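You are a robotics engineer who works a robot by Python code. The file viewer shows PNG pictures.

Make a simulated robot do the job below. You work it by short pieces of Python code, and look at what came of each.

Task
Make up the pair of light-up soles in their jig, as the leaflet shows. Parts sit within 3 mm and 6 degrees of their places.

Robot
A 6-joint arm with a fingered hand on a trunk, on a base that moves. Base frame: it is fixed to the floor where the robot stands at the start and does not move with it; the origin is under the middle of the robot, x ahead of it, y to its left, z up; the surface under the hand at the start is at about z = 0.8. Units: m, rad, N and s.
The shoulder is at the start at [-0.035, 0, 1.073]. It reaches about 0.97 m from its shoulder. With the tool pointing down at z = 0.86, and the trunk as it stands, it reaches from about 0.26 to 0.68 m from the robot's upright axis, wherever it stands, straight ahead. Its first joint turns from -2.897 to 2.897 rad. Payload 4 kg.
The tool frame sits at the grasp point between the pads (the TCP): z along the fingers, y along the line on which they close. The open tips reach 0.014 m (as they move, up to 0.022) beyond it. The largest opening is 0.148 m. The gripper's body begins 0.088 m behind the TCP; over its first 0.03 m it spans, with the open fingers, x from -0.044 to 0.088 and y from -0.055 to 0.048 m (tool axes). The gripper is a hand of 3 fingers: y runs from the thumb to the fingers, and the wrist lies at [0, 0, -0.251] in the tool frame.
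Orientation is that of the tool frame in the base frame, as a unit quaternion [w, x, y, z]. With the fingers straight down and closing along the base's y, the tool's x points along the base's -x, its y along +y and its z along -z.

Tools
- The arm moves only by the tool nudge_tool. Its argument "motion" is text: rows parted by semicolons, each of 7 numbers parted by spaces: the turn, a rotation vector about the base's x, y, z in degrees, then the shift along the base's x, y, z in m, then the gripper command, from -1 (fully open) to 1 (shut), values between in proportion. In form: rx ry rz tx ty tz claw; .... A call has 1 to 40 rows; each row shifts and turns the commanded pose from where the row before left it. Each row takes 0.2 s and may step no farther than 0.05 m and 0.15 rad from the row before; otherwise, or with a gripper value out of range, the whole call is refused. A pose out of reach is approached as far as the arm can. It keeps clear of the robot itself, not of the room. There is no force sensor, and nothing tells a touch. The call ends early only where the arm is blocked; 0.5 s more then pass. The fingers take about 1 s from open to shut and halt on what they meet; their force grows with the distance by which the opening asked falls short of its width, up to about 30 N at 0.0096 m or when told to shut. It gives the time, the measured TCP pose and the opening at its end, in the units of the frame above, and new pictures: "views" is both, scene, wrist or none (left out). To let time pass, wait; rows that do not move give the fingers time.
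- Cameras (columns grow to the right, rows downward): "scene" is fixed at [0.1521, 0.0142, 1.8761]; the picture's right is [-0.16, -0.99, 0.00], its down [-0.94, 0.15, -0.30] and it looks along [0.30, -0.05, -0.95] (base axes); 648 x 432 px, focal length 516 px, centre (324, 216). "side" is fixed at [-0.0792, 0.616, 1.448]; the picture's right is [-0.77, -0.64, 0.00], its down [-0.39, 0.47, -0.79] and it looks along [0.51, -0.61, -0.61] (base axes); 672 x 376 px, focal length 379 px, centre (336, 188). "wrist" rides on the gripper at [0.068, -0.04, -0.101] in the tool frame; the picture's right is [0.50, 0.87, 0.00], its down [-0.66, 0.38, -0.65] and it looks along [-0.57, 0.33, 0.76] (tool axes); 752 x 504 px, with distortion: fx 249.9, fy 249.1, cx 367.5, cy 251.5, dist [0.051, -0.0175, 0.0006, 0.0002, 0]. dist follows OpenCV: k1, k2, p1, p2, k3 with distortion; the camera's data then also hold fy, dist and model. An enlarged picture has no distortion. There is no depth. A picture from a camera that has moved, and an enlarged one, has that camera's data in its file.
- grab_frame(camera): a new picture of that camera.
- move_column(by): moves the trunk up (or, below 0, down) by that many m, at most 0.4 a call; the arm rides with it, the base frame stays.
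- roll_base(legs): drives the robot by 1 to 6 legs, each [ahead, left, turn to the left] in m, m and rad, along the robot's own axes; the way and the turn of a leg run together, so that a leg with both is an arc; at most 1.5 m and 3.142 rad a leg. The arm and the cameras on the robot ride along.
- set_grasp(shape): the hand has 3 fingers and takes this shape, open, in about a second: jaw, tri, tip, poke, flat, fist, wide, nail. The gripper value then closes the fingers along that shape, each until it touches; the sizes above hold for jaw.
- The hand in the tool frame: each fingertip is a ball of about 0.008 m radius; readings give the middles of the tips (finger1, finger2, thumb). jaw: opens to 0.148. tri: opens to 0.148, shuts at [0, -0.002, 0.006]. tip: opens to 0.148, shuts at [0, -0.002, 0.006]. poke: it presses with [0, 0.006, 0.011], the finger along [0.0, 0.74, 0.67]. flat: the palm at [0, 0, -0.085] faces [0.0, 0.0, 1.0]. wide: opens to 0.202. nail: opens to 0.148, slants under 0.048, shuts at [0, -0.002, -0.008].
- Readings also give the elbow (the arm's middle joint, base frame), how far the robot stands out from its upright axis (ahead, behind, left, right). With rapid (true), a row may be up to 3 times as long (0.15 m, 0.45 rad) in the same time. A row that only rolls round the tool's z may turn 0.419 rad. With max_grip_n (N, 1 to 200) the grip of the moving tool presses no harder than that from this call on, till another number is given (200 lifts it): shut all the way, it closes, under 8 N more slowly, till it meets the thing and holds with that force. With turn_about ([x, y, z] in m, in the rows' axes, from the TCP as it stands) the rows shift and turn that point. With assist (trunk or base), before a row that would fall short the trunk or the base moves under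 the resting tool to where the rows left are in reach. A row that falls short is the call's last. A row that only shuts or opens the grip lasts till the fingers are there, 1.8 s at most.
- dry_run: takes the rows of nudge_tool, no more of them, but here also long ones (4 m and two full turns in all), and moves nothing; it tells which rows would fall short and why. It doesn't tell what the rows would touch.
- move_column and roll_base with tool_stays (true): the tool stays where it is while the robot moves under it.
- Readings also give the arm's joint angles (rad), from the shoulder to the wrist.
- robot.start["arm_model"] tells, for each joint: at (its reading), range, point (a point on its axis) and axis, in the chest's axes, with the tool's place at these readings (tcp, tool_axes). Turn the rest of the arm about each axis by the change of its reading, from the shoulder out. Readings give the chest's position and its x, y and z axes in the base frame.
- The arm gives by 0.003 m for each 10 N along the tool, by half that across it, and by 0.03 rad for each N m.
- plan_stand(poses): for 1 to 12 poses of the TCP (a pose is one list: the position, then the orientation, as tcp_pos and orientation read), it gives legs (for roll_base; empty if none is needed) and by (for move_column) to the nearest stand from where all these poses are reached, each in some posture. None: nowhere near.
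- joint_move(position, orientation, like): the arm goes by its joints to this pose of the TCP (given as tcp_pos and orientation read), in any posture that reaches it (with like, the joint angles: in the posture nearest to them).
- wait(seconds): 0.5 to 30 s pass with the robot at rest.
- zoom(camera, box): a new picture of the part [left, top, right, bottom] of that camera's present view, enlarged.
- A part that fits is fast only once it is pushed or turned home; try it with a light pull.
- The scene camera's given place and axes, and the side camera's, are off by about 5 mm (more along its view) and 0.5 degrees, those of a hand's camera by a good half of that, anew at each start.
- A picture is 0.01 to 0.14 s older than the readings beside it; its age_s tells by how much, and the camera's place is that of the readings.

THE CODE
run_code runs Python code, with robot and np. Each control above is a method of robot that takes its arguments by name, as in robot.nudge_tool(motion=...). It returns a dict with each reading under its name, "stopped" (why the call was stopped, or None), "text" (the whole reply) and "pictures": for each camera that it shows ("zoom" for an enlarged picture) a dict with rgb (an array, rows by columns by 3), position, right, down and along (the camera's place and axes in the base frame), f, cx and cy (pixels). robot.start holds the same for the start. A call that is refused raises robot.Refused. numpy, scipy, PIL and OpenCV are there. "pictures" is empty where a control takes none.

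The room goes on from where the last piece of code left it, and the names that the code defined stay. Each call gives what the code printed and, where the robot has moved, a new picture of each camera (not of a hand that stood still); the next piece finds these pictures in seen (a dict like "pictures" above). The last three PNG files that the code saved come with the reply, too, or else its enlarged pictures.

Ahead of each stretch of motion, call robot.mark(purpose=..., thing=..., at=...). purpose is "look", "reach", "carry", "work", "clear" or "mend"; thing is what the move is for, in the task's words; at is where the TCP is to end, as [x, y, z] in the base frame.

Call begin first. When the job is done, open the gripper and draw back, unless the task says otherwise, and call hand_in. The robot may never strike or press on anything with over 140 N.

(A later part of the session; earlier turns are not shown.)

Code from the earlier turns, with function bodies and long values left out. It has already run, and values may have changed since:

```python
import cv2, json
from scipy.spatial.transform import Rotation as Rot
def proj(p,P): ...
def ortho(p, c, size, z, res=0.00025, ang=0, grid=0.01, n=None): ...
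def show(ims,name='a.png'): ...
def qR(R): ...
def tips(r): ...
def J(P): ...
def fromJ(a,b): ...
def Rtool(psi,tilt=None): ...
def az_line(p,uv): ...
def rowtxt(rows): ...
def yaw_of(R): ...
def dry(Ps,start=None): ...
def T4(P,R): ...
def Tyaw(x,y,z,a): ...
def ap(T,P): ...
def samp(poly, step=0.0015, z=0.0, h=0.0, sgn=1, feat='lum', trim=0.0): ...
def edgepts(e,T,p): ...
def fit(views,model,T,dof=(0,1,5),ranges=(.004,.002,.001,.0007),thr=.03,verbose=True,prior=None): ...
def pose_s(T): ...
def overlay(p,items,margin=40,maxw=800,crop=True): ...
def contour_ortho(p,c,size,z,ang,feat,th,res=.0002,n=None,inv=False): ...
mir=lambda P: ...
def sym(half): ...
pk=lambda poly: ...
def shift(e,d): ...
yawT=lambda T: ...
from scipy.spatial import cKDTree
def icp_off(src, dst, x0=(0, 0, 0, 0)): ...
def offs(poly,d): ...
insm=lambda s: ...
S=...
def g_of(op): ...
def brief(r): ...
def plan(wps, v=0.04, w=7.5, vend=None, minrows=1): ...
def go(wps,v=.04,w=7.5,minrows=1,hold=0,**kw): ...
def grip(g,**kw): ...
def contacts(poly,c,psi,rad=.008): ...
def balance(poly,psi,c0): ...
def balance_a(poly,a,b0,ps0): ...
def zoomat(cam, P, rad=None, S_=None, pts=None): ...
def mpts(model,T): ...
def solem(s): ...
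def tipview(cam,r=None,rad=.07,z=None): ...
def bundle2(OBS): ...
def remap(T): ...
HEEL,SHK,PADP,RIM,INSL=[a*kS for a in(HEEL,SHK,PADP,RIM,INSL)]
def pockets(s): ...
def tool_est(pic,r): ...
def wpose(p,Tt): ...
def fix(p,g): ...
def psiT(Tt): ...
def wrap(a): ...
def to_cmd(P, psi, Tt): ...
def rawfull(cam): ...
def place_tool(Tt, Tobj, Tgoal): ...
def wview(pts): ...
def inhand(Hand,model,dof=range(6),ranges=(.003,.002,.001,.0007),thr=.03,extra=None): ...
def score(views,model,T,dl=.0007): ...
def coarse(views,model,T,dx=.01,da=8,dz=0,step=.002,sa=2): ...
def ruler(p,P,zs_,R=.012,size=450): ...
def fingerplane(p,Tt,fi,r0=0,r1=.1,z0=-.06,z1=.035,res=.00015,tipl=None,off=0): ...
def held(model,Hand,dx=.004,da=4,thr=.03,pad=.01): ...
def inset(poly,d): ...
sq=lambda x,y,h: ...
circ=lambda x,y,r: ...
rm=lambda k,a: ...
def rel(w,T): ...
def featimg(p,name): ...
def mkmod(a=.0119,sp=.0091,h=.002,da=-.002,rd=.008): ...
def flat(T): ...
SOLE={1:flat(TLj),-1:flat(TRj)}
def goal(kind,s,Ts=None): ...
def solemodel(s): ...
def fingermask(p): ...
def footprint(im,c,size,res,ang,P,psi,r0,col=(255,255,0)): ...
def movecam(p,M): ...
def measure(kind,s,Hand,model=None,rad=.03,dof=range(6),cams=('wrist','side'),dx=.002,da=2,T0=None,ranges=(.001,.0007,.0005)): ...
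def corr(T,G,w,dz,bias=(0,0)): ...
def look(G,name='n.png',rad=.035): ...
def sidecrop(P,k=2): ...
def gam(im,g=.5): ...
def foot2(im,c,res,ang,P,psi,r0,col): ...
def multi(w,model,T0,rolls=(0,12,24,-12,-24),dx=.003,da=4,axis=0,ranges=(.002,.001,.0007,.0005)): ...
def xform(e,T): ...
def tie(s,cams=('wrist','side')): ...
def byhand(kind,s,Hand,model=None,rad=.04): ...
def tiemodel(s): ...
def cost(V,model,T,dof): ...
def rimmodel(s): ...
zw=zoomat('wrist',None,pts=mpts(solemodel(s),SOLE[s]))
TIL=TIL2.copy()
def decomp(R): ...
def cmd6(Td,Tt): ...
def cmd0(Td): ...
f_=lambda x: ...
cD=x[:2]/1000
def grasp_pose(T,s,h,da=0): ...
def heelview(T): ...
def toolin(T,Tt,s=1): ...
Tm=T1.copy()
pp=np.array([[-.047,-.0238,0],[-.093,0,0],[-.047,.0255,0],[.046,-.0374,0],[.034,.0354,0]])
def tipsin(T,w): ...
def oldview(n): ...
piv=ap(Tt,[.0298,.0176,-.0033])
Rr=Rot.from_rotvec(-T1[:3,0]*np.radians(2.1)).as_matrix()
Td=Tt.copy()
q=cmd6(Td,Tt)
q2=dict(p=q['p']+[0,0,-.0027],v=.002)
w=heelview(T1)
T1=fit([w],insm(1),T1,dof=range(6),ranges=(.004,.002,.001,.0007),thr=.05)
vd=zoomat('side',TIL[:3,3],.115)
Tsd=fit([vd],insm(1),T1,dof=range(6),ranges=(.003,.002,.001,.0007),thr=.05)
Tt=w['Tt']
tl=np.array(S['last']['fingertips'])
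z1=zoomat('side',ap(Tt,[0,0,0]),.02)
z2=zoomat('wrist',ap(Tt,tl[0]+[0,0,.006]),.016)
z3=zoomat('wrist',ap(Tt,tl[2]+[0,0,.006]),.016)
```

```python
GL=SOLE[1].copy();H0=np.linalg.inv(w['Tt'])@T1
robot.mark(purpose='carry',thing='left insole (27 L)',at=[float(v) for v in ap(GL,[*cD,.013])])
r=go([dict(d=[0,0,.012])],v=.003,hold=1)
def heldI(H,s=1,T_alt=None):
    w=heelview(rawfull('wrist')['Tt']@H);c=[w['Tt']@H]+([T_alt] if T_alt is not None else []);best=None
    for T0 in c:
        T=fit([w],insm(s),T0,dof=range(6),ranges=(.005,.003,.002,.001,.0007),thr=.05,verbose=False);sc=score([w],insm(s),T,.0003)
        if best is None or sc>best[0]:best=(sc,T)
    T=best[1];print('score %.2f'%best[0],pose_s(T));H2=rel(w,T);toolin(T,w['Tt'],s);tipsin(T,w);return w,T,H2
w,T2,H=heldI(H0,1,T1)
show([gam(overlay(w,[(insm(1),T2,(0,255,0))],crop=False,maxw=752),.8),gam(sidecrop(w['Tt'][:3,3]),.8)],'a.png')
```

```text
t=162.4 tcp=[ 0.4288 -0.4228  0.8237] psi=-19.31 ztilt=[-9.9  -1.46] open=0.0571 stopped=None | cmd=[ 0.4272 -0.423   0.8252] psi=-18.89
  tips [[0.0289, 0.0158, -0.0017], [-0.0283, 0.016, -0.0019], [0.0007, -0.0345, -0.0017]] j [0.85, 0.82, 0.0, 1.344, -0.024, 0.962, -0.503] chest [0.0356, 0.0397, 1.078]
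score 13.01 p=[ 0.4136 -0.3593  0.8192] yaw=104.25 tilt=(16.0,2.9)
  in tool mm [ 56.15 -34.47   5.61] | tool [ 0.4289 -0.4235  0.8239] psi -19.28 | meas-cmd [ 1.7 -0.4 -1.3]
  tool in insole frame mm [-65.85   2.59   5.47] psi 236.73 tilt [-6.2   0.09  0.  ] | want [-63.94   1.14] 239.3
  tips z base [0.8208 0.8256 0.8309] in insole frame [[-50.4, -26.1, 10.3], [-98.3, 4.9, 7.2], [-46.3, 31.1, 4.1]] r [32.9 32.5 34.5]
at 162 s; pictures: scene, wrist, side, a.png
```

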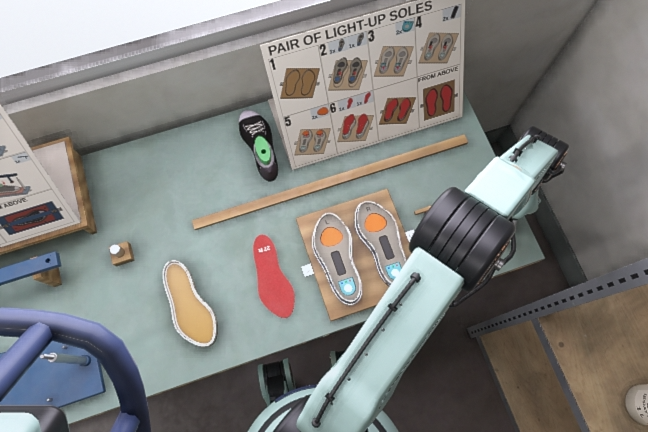

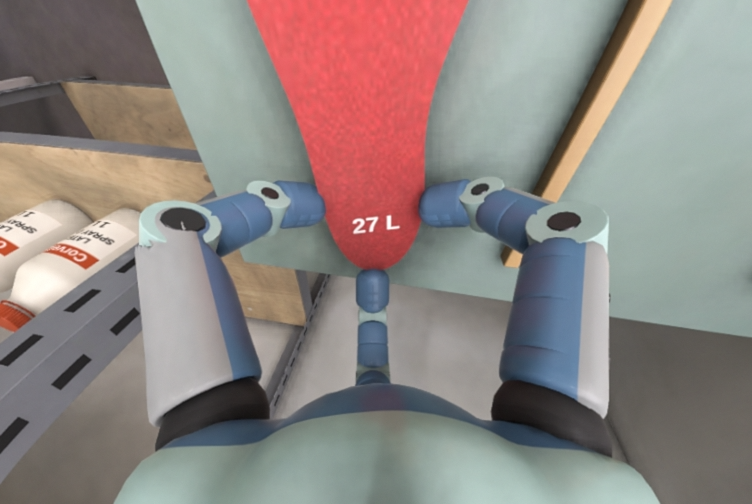

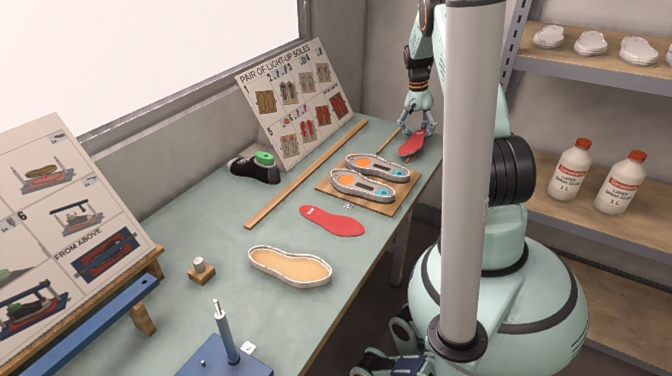

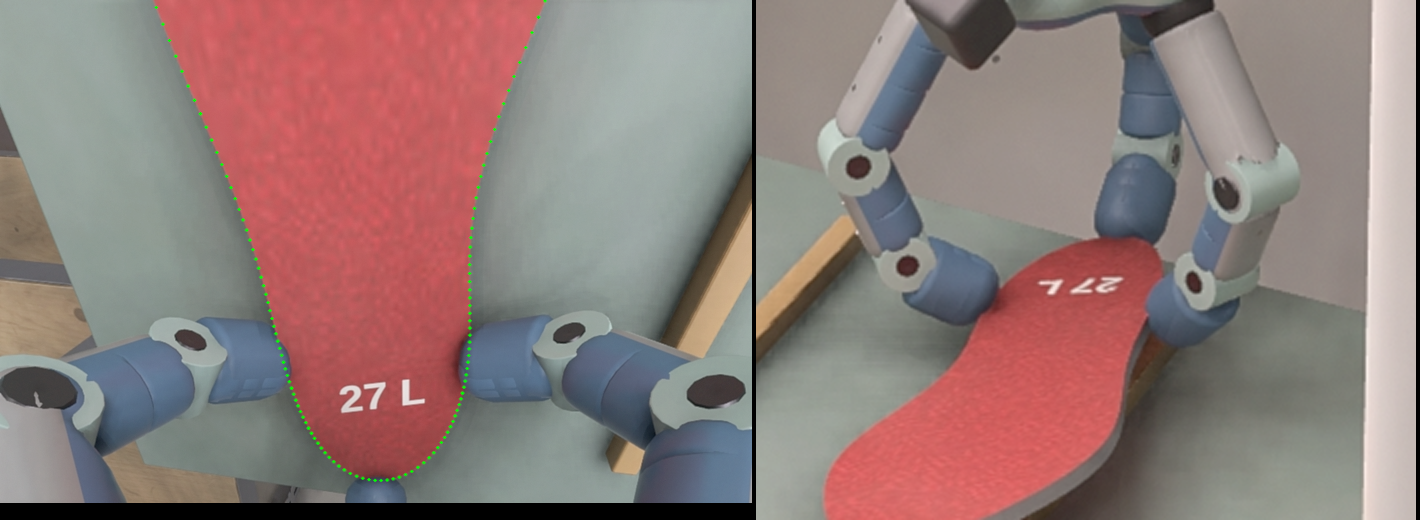

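```python
def obj_cmd(Tobj_des,H,Tt): return cmd6(Tobj_des@np.linalg.inv(H),Tt)
Tdes=Tyaw(T2[0,3]+.006,T2[1,3]+.012,.842,np.radians(94))
q=obj_cmd(Tdes,H,w['Tt']);print(q)
q1=dict(p=S['p']+(q['p']-S['p'])*[.25,.25,.5],psi=S['psi']+(q['psi']-S['psi'])*.2,tilt=S['tilt']+(q['tilt']-S['tilt'])*.4)
r=go([q1,q],v=.006,w=4,hold=0)
H1=H.copy();w,T2,H=heldI(H1)
d=np.linalg.inv(H1)@H;print('moved in hand',np.round(ap(d,[-.047,0,0])*1000+[47,0,0],2),np.round(np.degrees(Rot.from_matrix(d[:3,:3]).as_rotvec()),2))
show([gam(overlay(w,[(insm(1),T2,(0,255,0))],crop=False,maxw=752),.8),gam(sidecrop(w['Tt'][:3,3]),.8)],'a.png')
```

```text
{'p': array([ 0.42  , -0.4127,  0.8487]), 'psi': np.float64(-29.265657157750525), 'tilt': array([ 0.2466, -6.3195,  0.    ])}
t=164.5 tcp=[ 0.4212 -0.4135  0.8468] psi=-29.37 ztilt=[6.19 0.31] open=0.0565 stopped=None | cmd=[ 0.42   -0.4127  0.8487] psi=-29.27
  tips [[0.0291, 0.0161, -0.0021], [-0.0281, 0.0151, -0.0034], [0.0007, -0.0345, -0.0017]] j [0.956, 0.677, 0.0, 1.578, 0.337, 0.757, -0.679] chest [0.0357, 0.0395, 1.078]
score 13.38 p=[ 0.4197 -0.3475  0.8433] yaw=93.60 tilt=(0.2,-1.0)
  in tool mm [ 56.29 -34.29   4.56] | tool [ 0.4216 -0.4134  0.8477] psi -29.38 | meas-cmd [ 1.7 -0.7 -1.1]
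  tool in insole frame mm [-65.8    2.19   5.49] psi 237.23 tilt [-6.34  0.99  0.  ] | want [-63.94   1.14] 239.3
  tips z base [0.8529 0.8508 0.8462] in insole frame [[-50.0, -26.7, 10.5], [-97.5, 5.1, 9.1], [-46.5, 30.8, 3.7]] r [33.3 31.9 34.5]
moved in hand [0.02 0.27 0.28] [ 0.13 -0.95 -0.46]
at 164 s; pictures: scene, wrist, side, a.png
```

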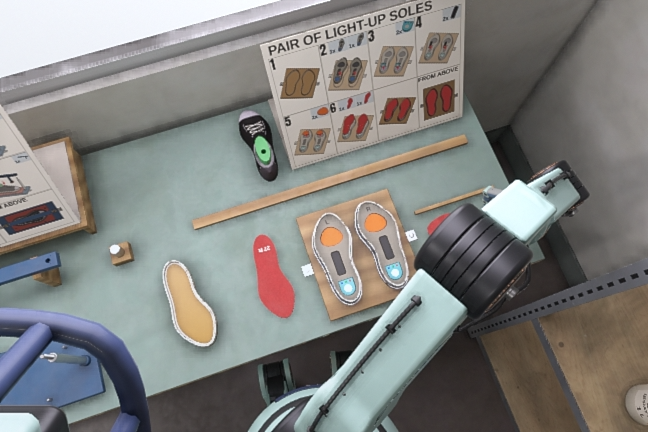

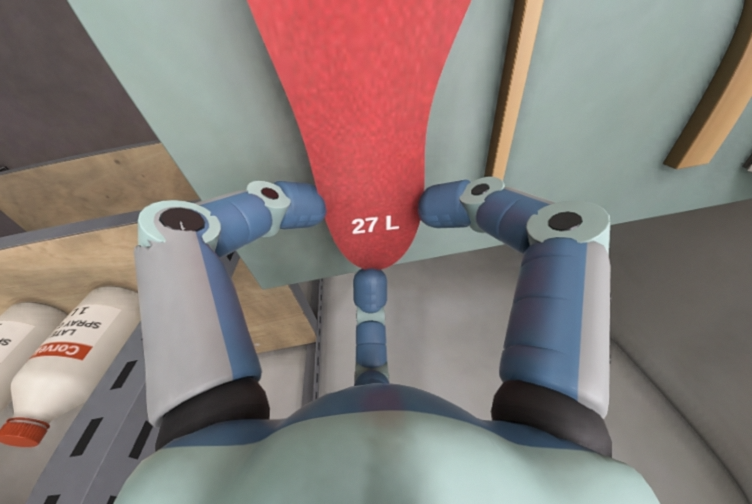

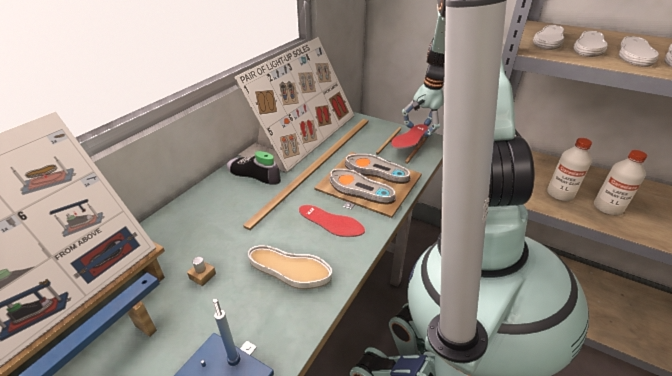

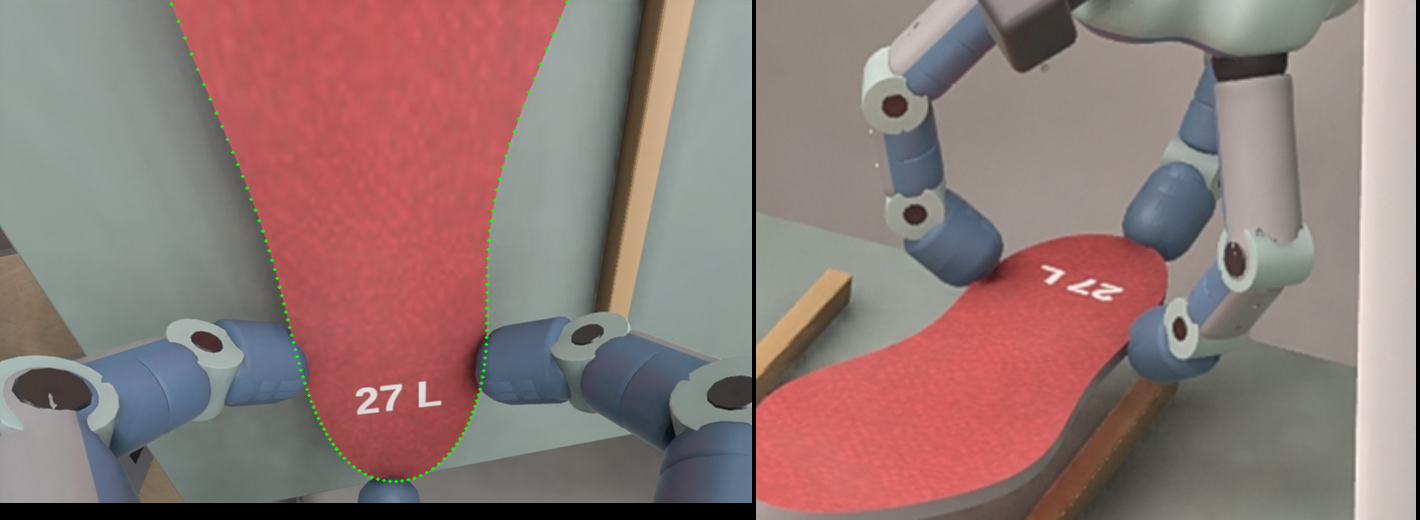

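```python
def tgt(s,h,roll=0,pitch=0,da=0,db=0,yaw=0,Ts=None):
    Ts=SOLE[s] if Ts is None else Ts
    return Ts@T4([da,db,h],Rot.from_euler('ZYX',[yaw,pitch,roll],degrees=True).as_matrix())
Tdes=tgt(1,.0225,roll=5,pitch=0)
q=obj_cmd(Tdes,H,w['Tt']);print(q)
def lerp(f,up): return dict(p=S['p']+(q['p']-S['p'])*f+[0,0,up],psi=S['psi']+(q['psi']-S['psi'])*f,tilt=S['tilt']+(q['tilt']-S['tilt'])*f)
wps=[lerp(.2,.010),lerp(.8,.010),q]
rows,_=plan(wps,.025,6);d=robot.dry_run(motion=rowtxt(rows));print(len(rows),d['text'][:300])
def solefit(s,views,T0=None,model=None,**k):
    return fit(views,model or rimmodel(s),SOLE[s] if T0 is None else T0,dof=(0,1,2,5),ranges=(.002,.0012,.0008,.0005),**k)
if 'every row' in d['text']:
    r=go(wps,v=.025,w=6,hold=0)
    H1=H.copy();w,T2,H=heldI(H1)
    d=np.linalg.inv(H1)@H;print('moved in hand',np.round(ap(d,[-.047,0,0])*1000+[47,0,0],2),np.round(np.degrees(Rot.from_matrix(d[:3,:3]).as_rotvec()),2))
    vd=zoomat('side',None,pts=mpts(rimmodel(1),SOLE[1]))
    show([gam(overlay(w,[(insm(1),T2,(0,255,0)),(rimmodel(1),SOLE[1],(0,0,255))],crop=False,maxw=752),.8),overlay(vd,[(insm(1),T2,(0,255,0)),(rimmodel(1),SOLE[1],(0,0,255))],crop=False,maxw=800)],'a.png')
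```

```text
{'p': array([ 0.3325, -0.0664,  0.8504]), 'psi': np.float64(-113.11750177436764), 'tilt': array([-1.6235,  0.8814,  0.    ])}
17 every row is in reach
fingertips at the last pose, as now bent (base frame): [[0.354, -0.092, 0.852], [0.302, -0.069, 0.852], [0.347, -0.034, 0.85]]
t=168.3 tcp=[ 0.3334 -0.0655  0.848 ] psi=-113.07 ztilt=[-0.63 -1.39] open=0.0542 stopped=None | cmd=[ 0.3325 -0.0664  0.8504] psi=-113.12
  tips [[0.0295, 0.0186, -0.0046], [-0.03, 0.017, -0.0039], [-0.0004, -0.0353, -0.0033]] j [0.36, 0.152, 0.0, 2.531, 0.106, 0.304, 1.52] chest [0.0357, 0.0396, 1.078]
score 14.49 p=[ 0.3986 -0.063   0.8418] yaw=2.84 tilt=(4.3,-5.6)
  in tool mm [ 58.99 -28.02   5.82] | tool [ 0.3334 -0.0654  0.8485] psi -113.18 | meas-cmd [ 0.9  1.1 -2. ]
  tool in insole frame mm [-65.53   1.04   1.88] psi 244.10 tilt [-7.16 -3.36  0.  ] | want [-63.94   1.14] 239.3
  tips z base [0.8535 0.8528 0.8508] in insole frame [[-47.5, -27.7, 11.2], [-100.1, -0.8, 4.0], [-50.6, 33.2, 2.1]] r [34.9 34.5 35.3]
moved in hand [-0.68 -1.08  2.44] [ 0.97  3.53 -7.07]
at 168 s; pictures: scene, wrist, side, a.png
```

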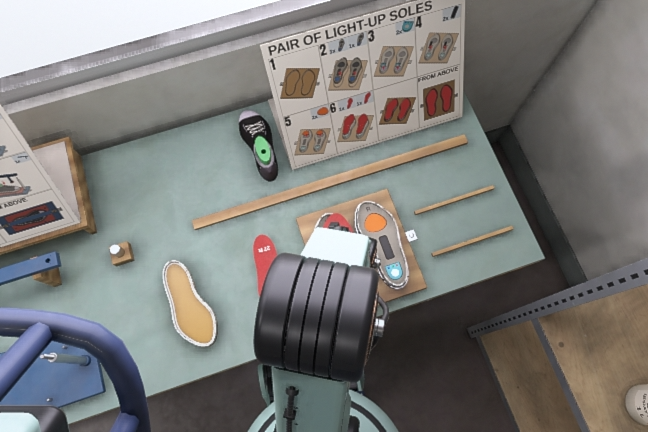

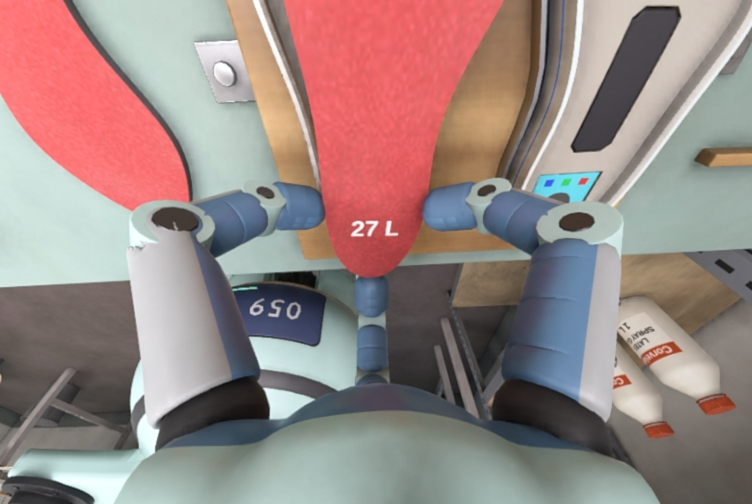

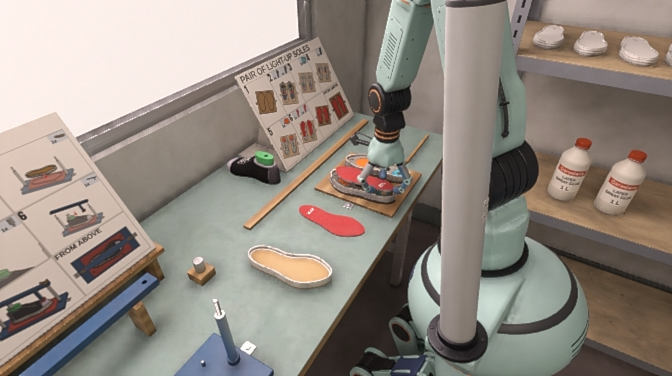

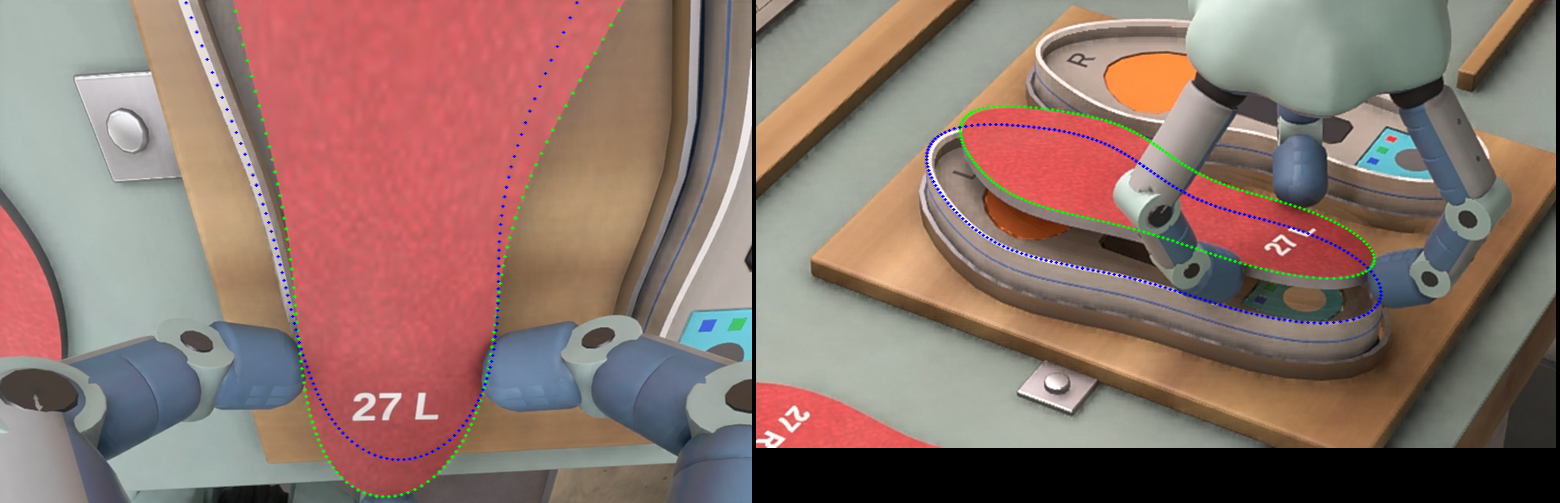

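```python
def maskfor(p,T,s,grow=4):
    m=np.zeros(p['rgb'].shape[:2],np.uint8);P=insm(s)[0]['P']
    for dz in (0,-.0047): cv2.fillPoly(m,[np.round(proj(p,ap(T,P+[0,0,dz]))).astype(np.int32)],1)
    return cv2.dilate(m,np.ones((2*grow+1,2*grow+1),np.uint8))>0
vd2=zoomat('side',None,pts=np.vstack([mpts(rimmodel(1),SOLE[1]),mpts(rimmodel(-1),SOLE[-1])]))
vs2=zoomat('scene',None,pts=mpts(rimmodel(-1),SOLE[-1]))
print('R sole');TsR2=solefit(-1,[vd2,vs2],model=solemodel(-1))
vdm=dict(vd);vdm['mask']=maskfor(vd,T2,1);wm=dict(w);wm['mask']=maskfor(w,T2,1)
print('L sole');TsL=fit([vdm,wm],rimmodel(1),SOLE[1],dof=(0,1,5),ranges=(.002,.0012,.0008,.0005))
print('insole side');Tside=fit([vd],insm(1),T2,dof=range(6),ranges=(.002,.001,.0007),thr=.05)
Tj=fit([vd,w],insm(1),T2,dof=range(6),ranges=(.002,.001,.0007),thr=.05)
def inrim(T,Ts,s):
    E=np.linalg.inv(Ts)@T;e=Rot.from_matrix(E[:3,:3]).as_euler('ZYX',degrees=True)
    K=np.array([[.0957,-.0087],[.046,-.0374],[.034,.0354],[-.047,-.0238],[-.047,.0255],[-.0933,0]])*[1,s]
    Q=ap(E,np.c_[K,np.full(6,-.0047)]);d=(Q[:,:2]-K)*1000
    print('  yaw %.2f pitch %.2f roll %.2f'%tuple(e),'centre',np.round(E[:3,3]*1000,2))
    for n,dd,z in zip(('toe','ball med','ball lat','heel med','heel lat','heel end'),d,Q[:,2]): print('   %-9s da %5.1f db %5.1f  underside over deck %5.1f'%(n,dd[0],dd[1],z*1000))
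    return E
inrim(T2,TsL,1);inrim(Tj,TsL,1)
show([overlay(vd2,[(insm(1),Tj,(0,255,0)),(rimmodel(1),TsL,(0,0,255)),(solemodel(-1),TsR2,(0,0,255))],crop=False,maxw=1300)],'a.png')
```

```text
R sole
fit n=773 med|r|=0.33mm inl=0.59 p=[ 0.4163 -0.1608  0.8205] yaw=9.45 tilt=(0.0,0.0)
L sole
fit n=138 med|r|=0.15mm inl=0.79 p=[ 0.3983 -0.059   0.8212] yaw=9.52 tilt=(0.0,0.0)
insole side
fit n=170 med|r|=0.07mm inl=0.98 p=[ 0.3974 -0.0619  0.8429] yaw=2.23 tilt=(5.0,-5.4)
fit n=284 med|r|=0.12mm inl=0.94 p=[ 0.3985 -0.0631  0.8418] yaw=2.78 tilt=(4.6,-5.5)
  yaw -6.69 pitch 4.08 roll 5.80 centre [-0.42 -4.02 20.63]
   toe       da  -2.7 db -14.5  underside over deck   8.3
   ball med  da  -5.7 db  -8.4  underside over deck   8.9
   ball lat  da   3.3 db  -7.9  underside over deck  17.1
   heel med  da  -3.2 db   2.3  underside over deck  16.9
   heel lat  da   2.9 db   1.6  underside over deck  21.9
   heel end  da   0.2 db   7.3  underside over deck  22.6
  yaw -6.75 pitch 4.36 roll 5.75 centre [-0.54 -4.07 20.6 ]
   toe       da  -2.9 db -14.7  underside over deck   7.8
   ball med  da  -5.9 db  -8.5  underside over deck   8.7
   ball lat  da   3.2 db  -8.0  underside over deck  16.9
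   heel med  da  -3.3 db   2.2  underside over deck  17.1
   heel lat  da   2.8 db   1.6  underside over deck  22.1
   heel end  da   0.1 db   7.4  underside over deck  23.0
at 168 s; pictures: a.png
```

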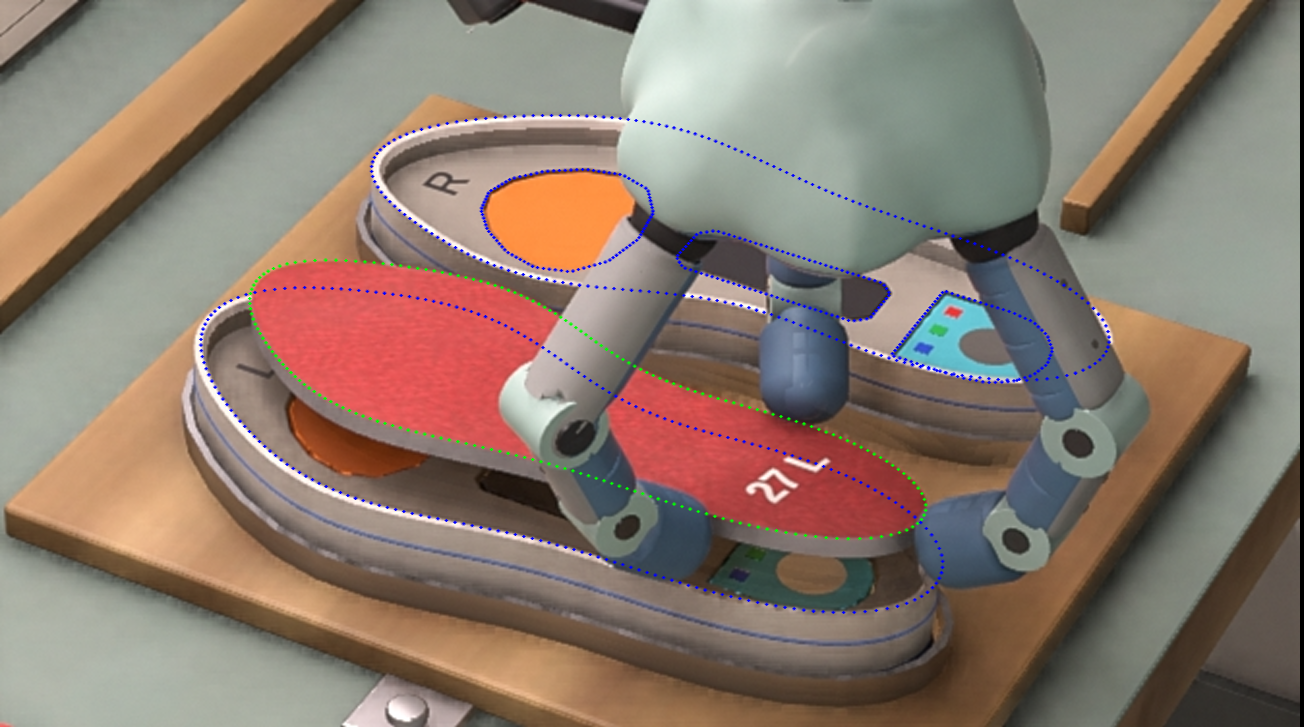

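```python
TsL0=SOLE[1].copy();TsL[:2,3]=(TsL[:2,3]+SOLE[1][:2,3])/2
Tdes=tgt(1,.0212,roll=5.8,pitch=3.6,da=-.0003,db=-.0003,yaw=0,Ts=TsL)
q=obj_cmd(Tdes,H,w['Tt']);print(q)
r=go([q],v=.003,w=1.8,hold=0)
def state(H,s,Ts,side=True):
    H1=H.copy();w,T2,H=heldI(H1,s)
    d=np.linalg.inv(H1)@H;print('moved in hand',np.round(ap(d,[-.047,0,0])*1000+[47,0,0],2),np.round(np.degrees(Rot.from_matrix(d[:3,:3]).as_rotvec()),2))
    vd=zoomat('side',None,pts=mpts(rimmodel(s),SOLE[s]))
    Tj=fit([vd,w],insm(s),T2,dof=range(6),ranges=(.002,.001,.0007),thr=.05)
    vdm=dict(vd);vdm['mask']=maskfor(vd,Tj,s);wm=dict(w);wm['mask']=maskfor(w,T2,s)
    Ts2=fit([vdm,wm],rimmodel(s),Ts,dof=(0,1,5),ranges=(.0015,.001,.0007,.0005))
    inrim(Tj,Ts2,s)
    show([gam(overlay(w,[(insm(s),T2,(0,255,0)),(rimmodel(s),Ts2,(0,0,255))],crop=False,maxw=700),.8),overlay(vd,[(insm(s),Tj,(0,255,0)),(rimmodel(s),Ts2,(0,0,255))],margin=25,maxw=850)],'a.png')
    return w,vd,Tj,Ts2,H
w,vd,Tj,TsL,H=state(H,1,TsL)
```

```text
{'p': array([ 0.3332, -0.0697,  0.8505]), 'psi': np.float64(-106.43755842943548), 'tilt': array([-1.6387,  0.2132,  0.    ])}
t=170.0 tcp=[ 0.3352 -0.0695  0.8484] psi=-106.68 ztilt=[-0.35 -1.57] open=0.0542 stopped=None | cmd=[ 0.3332 -0.0697  0.8505] psi=-106.44
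  tips [[0.0295, 0.0186, -0.0046], [-0.0297, 0.017, -0.0034], [-0.0004, -0.0353, -0.0033]] j [0.375, 0.15, 0.0, 2.529, 0.124, 0.3, 1.372] chest [0.0357, 0.0396, 1.078]
score 14.33 p=[ 0.3991 -0.0613  0.8418] yaw=8.25 tilt=(4.4,-5.1)
  in tool mm [ 59.31 -27.33   6.04] | tool [ 0.3344 -0.0704  0.8484] psi -106.61 | meas-cmd [ 1.2 -0.6 -2.1]
  tool in insole frame mm [-65.54   0.54   2.32] psi 245.25 tilt [-7.15 -3.22  0.  ] | want [-63.94   1.14] 239.3
  tips z base [0.8536 0.8521 0.8507] in insole frame [[-46.9, -27.8, 11.6], [-99.8, -2.1, 4.2], [-51.2, 33.0, 2.4]] r [34.9 34.2 35.3]
moved in hand [ 0.    0.14 -0.35] [ 0.05 -0.29 -1.13]
fit n=292 med|r|=0.10mm inl=0.97 p=[ 0.3985 -0.0615  0.8413] yaw=8.18 tilt=(4.6,-5.1)
fit n=142 med|r|=0.16mm inl=0.73 p=[ 0.3987 -0.0593  0.8212] yaw=9.68 tilt=(0.0,0.0)
  yaw -1.50 pitch 3.89 roll 5.71 centre [-0.59 -2.2  20.05]
   toe       da  -1.4 db  -4.2  underside over deck   8.0
   ball med  da  -2.2 db  -2.7  underside over deck   8.5
   ball lat  da   0.2 db  -2.8  underside over deck  16.6
   heel med  da  -1.5 db  -0.4  underside over deck  16.2
   heel lat  da   0.1 db  -0.6  underside over deck  21.1
   heel end  da  -0.6 db   0.7  underside over deck  21.7
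at 170 s; pictures: scene, wrist, side, a.png
```

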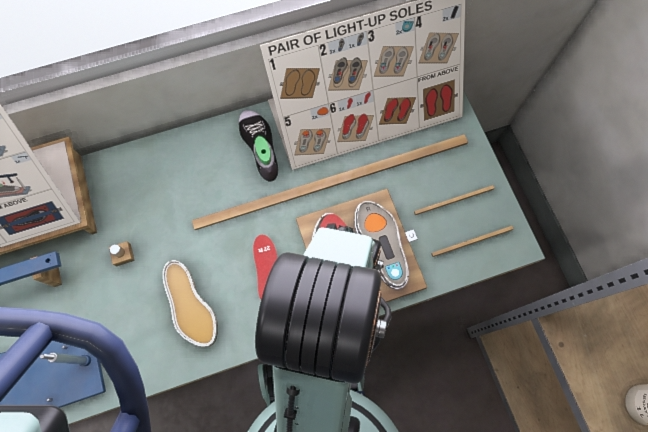

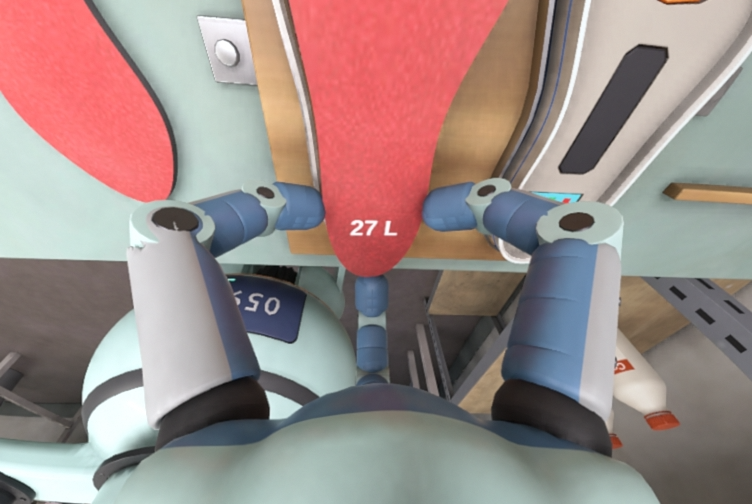

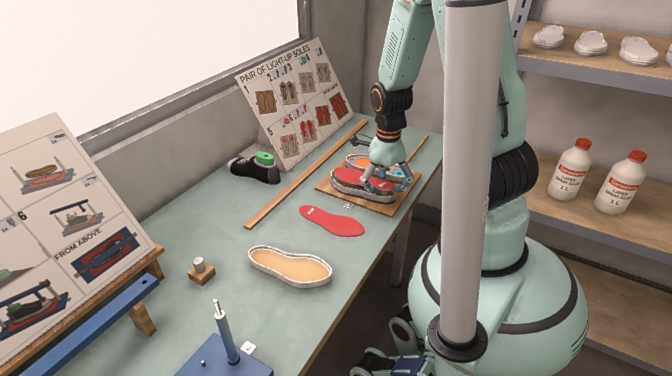

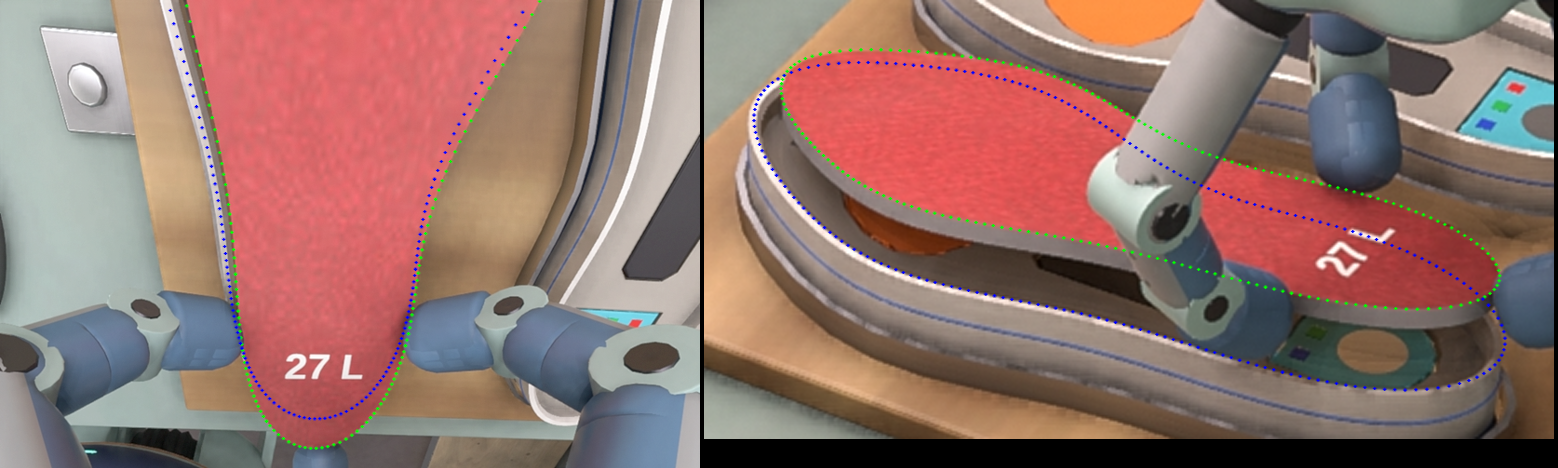

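```python
def shift_cmd(w,T,Ts,piv,d,rot):
    # turn (roll,pitch,yaw in the sole's axes, deg) about insole point piv and shift by d (sole axes)
    Tt=w['Tt'];Rs=Ts[:3,:3];Rr=Rs@Rot.from_euler('ZYX',rot[::-1],degrees=True).as_matrix()@Rs.T;c=ap(T,piv)
    Td=Tt.copy();Td[:3,:3]=Rr@Tt[:3,:3];Td[:3,3]=c+Rr@(Tt[:3,3]-c)+Rs@np.array(d);return cmd6(Td,Tt)
q=shift_cmd(w,Tj,TsL,[-.047,0,0],[.0004,.0005,-.003],[0,0,1.9]);print(q)
r=go([q],v=.001,w=.7,hold=0)
w,vd,Tj,TsL,H=state(H,1,TsL)
```

```text
{'p': array([ 0.3336, -0.0698,  0.8475]), 'psi': np.float64(-104.5375584294355), 'tilt': array([-1.6449,  0.1587,  0.    ])}
t=171.5 tcp=[ 0.3344 -0.0695  0.8457] psi=-104.48 ztilt=[-0.09 -1.61] open=0.0542 stopped=None | cmd=[ 0.3336 -0.0698  0.8475] psi=-104.54
  tips [[0.0295, 0.0186, -0.0046], [-0.0297, 0.017, -0.0034], [-0.0004, -0.0353, -0.0033]] j [0.374, 0.161, 0.0, 2.531, 0.127, 0.288, 1.332] chest [0.0357, 0.0396, 1.078]
score 14.49 p=[ 0.3988 -0.0587  0.8371] yaw=10.53 tilt=(6.5,-3.7)
  in tool mm [ 58.92 -27.4    8.61] | tool [ 0.3349 -0.0702  0.8461] psi -104.49 | meas-cmd [ 1.3 -0.5 -1.3]
  tool in insole frame mm [-65.5    0.52   2.43] psi 245.14 tilt [-6.32 -5.4   0.  ] | want [-63.94   1.14] 239.3
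  tips z base [0.8514 0.8498 0.8485] in insole frame [[-47.2, -28.0, 12.0], [-99.8, -2.2, 2.9], [-51.2, 33.0, 3.5]] r [34.9 34.2 35.3]
moved in hand [-0.14 -0.04 -0.8 ] [-0.83  2.19 -0.05]
fit n=294 med|r|=0.08mm inl=0.96 p=[ 0.3984 -0.0589  0.837 ] yaw=10.56 tilt=(6.5,-4.9)
fit n=139 med|r|=0.22mm inl=0.63 p=[ 0.3982 -0.0594  0.8212] yaw=10.20 tilt=(0.0,0.0)
  yaw 0.35 pitch 5.51 roll 5.98 centre [ 0.26  0.51 15.79]
   toe       da  -0.7 db   1.6  underside over deck   1.0
   ball med  da  -0.6 db   1.5  underside over deck   2.8
   ball lat  da  -0.2 db   1.0  underside over deck  11.5
   heel med  da  -0.1 db   0.8  underside over deck  13.2
   heel lat  da   0.1 db   0.6  underside over deck  18.3
   heel end  da   0.2 db   0.4  underside over deck  20.1
at 171 s; pictures: scene, wrist, side, a.png
```

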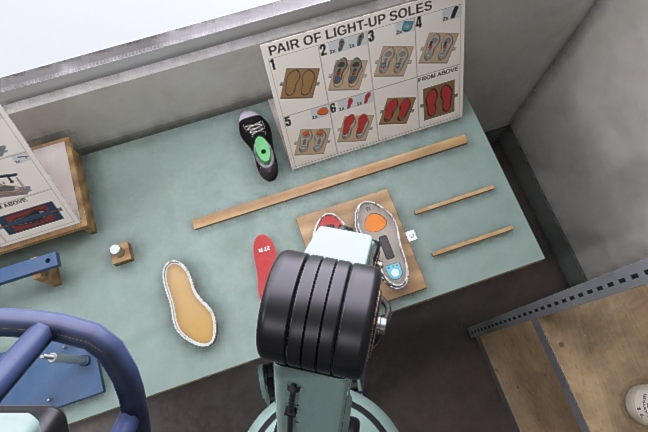

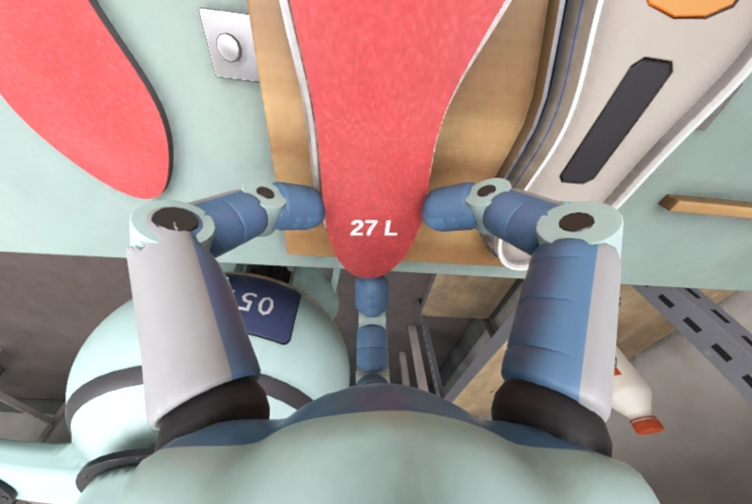

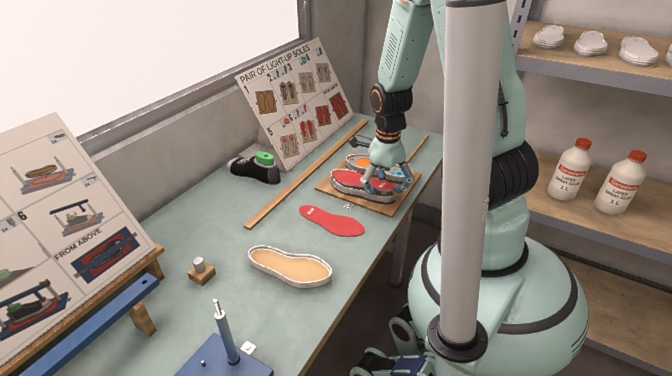

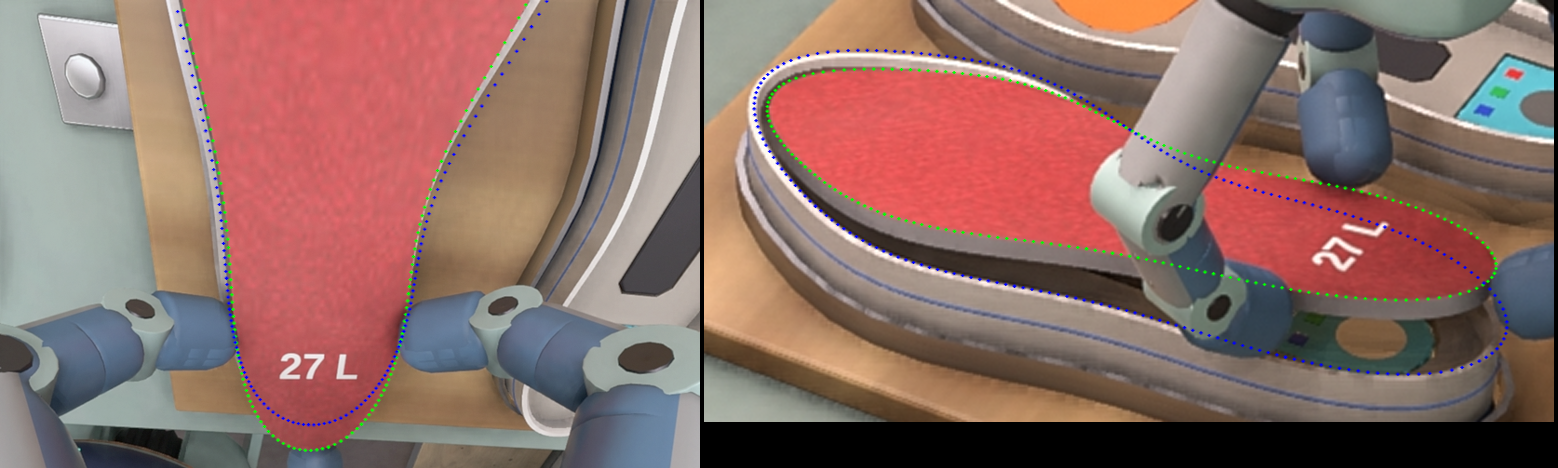

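```python
vsR=zoomat('scene',None,pts=mpts(rimmodel(-1),SOLE[-1]))
im=ortho(vsR,SOLE[-1][:2,3],(.21,.1),SOLE[-1][2,3]+.0075,res=.0002,ang=yawT(SOLE[-1]),grid=0)
zw_old=zw
im2=ortho(zw,SOLE[-1][:2,3],(.21,.1),SOLE[-1][2,3]+.0075,res=.0002,ang=yawT(SOLE[-1]),grid=0)
for I in (im,im2):
    for poly,col in ((mir(RIM),(0,0,255)),(mir(INSL),(255,0,0))):
        for q_ in poly[::2]: cv2.circle(I,(int(250-q_[1]/.0002),int(525-q_[0]/.0002)),1,col,-1)
vsL=zoomat('scene',ap(TsL,[.06,0,0]),.05)
show([im,im2,cv2.resize(vsL['rgb'][60:372,170:480],None,fx=2,fy=2,interpolation=cv2.INTER_CUBIC)],'b.png')
d_,_i=cKDTree(samp(RIM,step=.0002)['P'][:,:2]).query(INSL);print(np.percentile(d_*1000,[5,25,50,75,95]))
```

```text
[3.3544 3.5636 3.6161 3.6423 3.6752]
at 171 s; pictures: b.png
```

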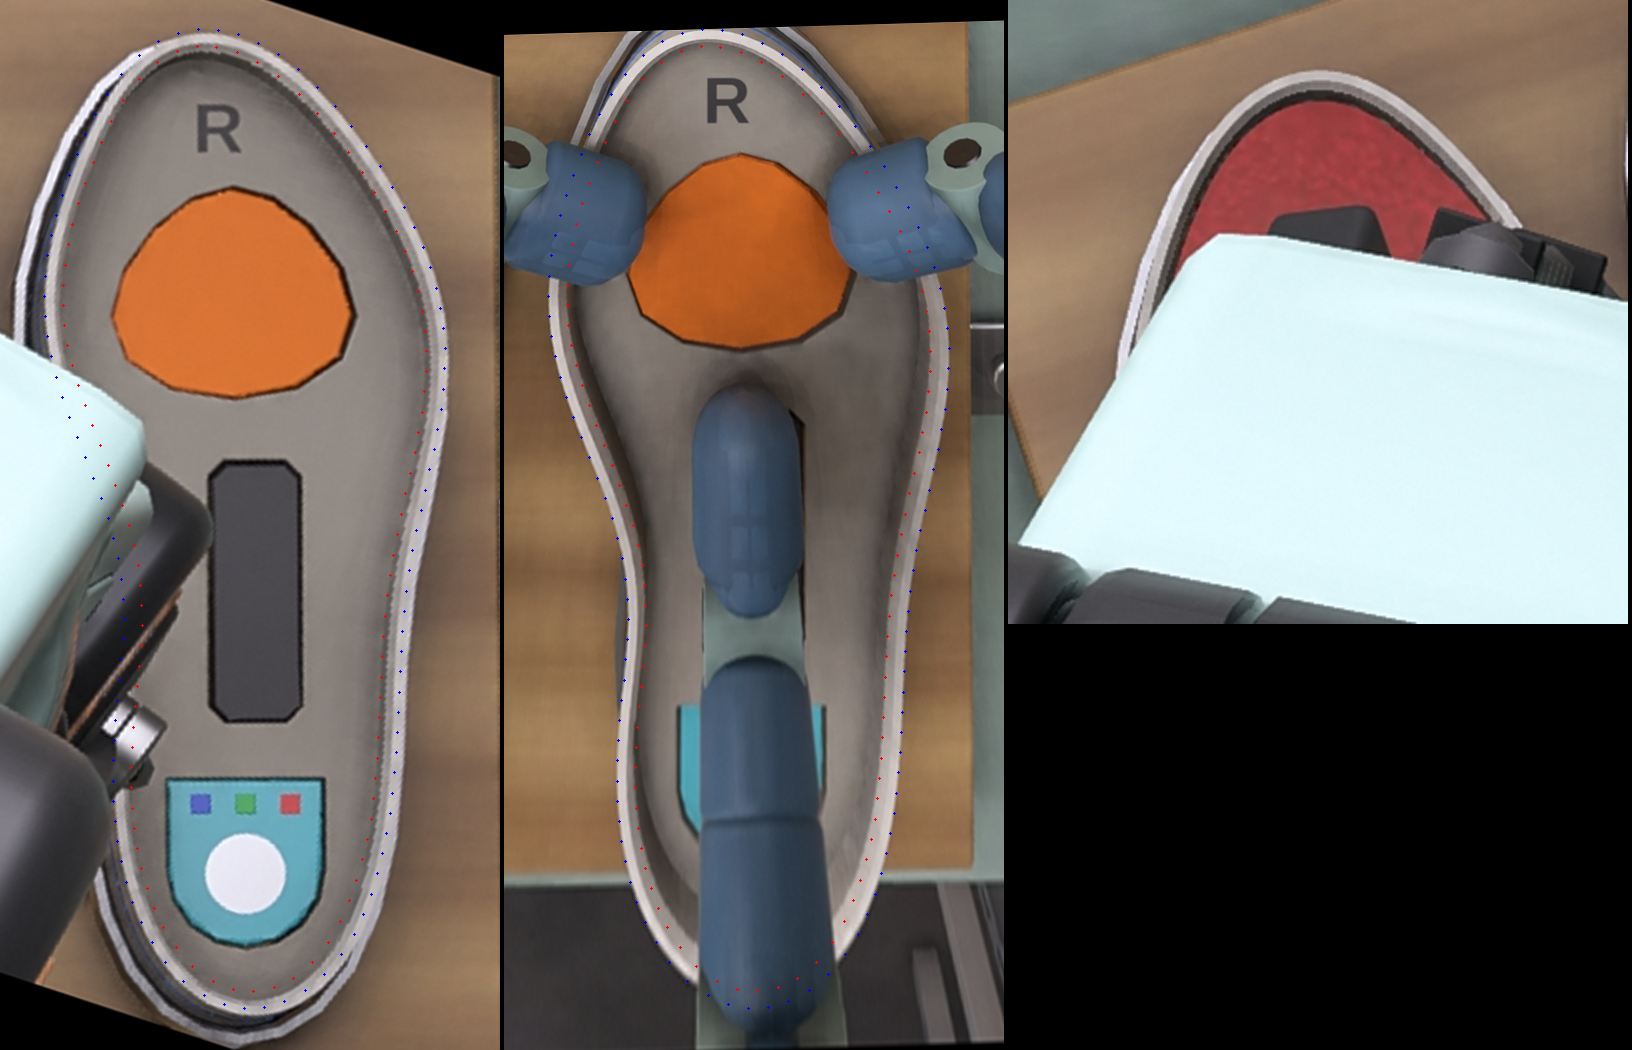

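```python
def rim2(s):
    R_=RIM if s>0 else mir(RIM)
    return [samp(R_,z=.0075,sgn=1,feat='white',step=.002),samp(inset(R_,.0026),z=.0075,sgn=-1,feat='white',step=.002)]
def relstate(s,w,vd,Tj,Ts):
    ims=[];out={}
    for nm,v in (('wrist',w),('side',vd)):
        Ti=fit([v],insm(s),Tj,dof=range(6) if nm=='wrist' else (0,1,5),ranges=(.002,.001,.0007),thr=.05,verbose=False)
        vm=dict(v);vm['mask']=maskfor(v,Ti,s,3)
        Tr=fit([vm],rim2(s)[:1],Ts,dof=(0,1,5),ranges=(.0015,.001,.0007,.0005),thr=.03);print(nm);inrim(Ti,Tr,s);out[nm]=(Ti,Tr)
        ims.append(overlay(v,[(insm(s),Ti,(0,255,0)),(rim2(s),Tr,(0,0,255))],margin=15,maxw=850))
    show(ims,'a.png');return out
o=relstate(1,w,vd,Tj,TsL0)
```

```text
fit n=41 med|r|=0.12mm inl=0.95 p=[ 0.397  -0.0579  0.8212] yaw=10.56 tilt=(0.0,0.0)
wrist
  yaw -0.03 pitch 5.74 roll 4.84 centre [ 1.69 -1.13 15.93]
   toe       da   0.7 db  -0.7  underside over deck   1.0
   ball med  da   0.7 db  -0.6  underside over deck   3.5
   ball lat  da   1.4 db  -0.9  underside over deck  10.8
   heel med  da   1.2 db  -0.6  underside over deck  14.0
   heel lat  da   1.7 db  -0.8  underside over deck  18.1
   heel end  da   1.7 db  -0.7  underside over deck  20.6
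fit n=120 med|r|=0.11mm inl=0.93 p=[ 0.3988 -0.0565  0.8212] yaw=9.17 tilt=(0.0,0.0)
side
  yaw 1.34 pitch 5.51 roll 5.98 centre [-0.68 -2.24 15.79]
   toe       da  -1.5 db   0.5  underside over deck   1.0
   ball med  da  -0.9 db  -0.5  underside over deck   2.8
   ball lat  da  -1.8 db  -1.2  underside over deck  11.5
   heel med  da  -0.6 db  -2.7  underside over deck  13.2
   heel lat  da  -1.2 db  -3.0  underside over deck  18.3
   heel end  da  -0.7 db  -3.9  underside over deck  20.1
at 171 s; pictures: a.png
```

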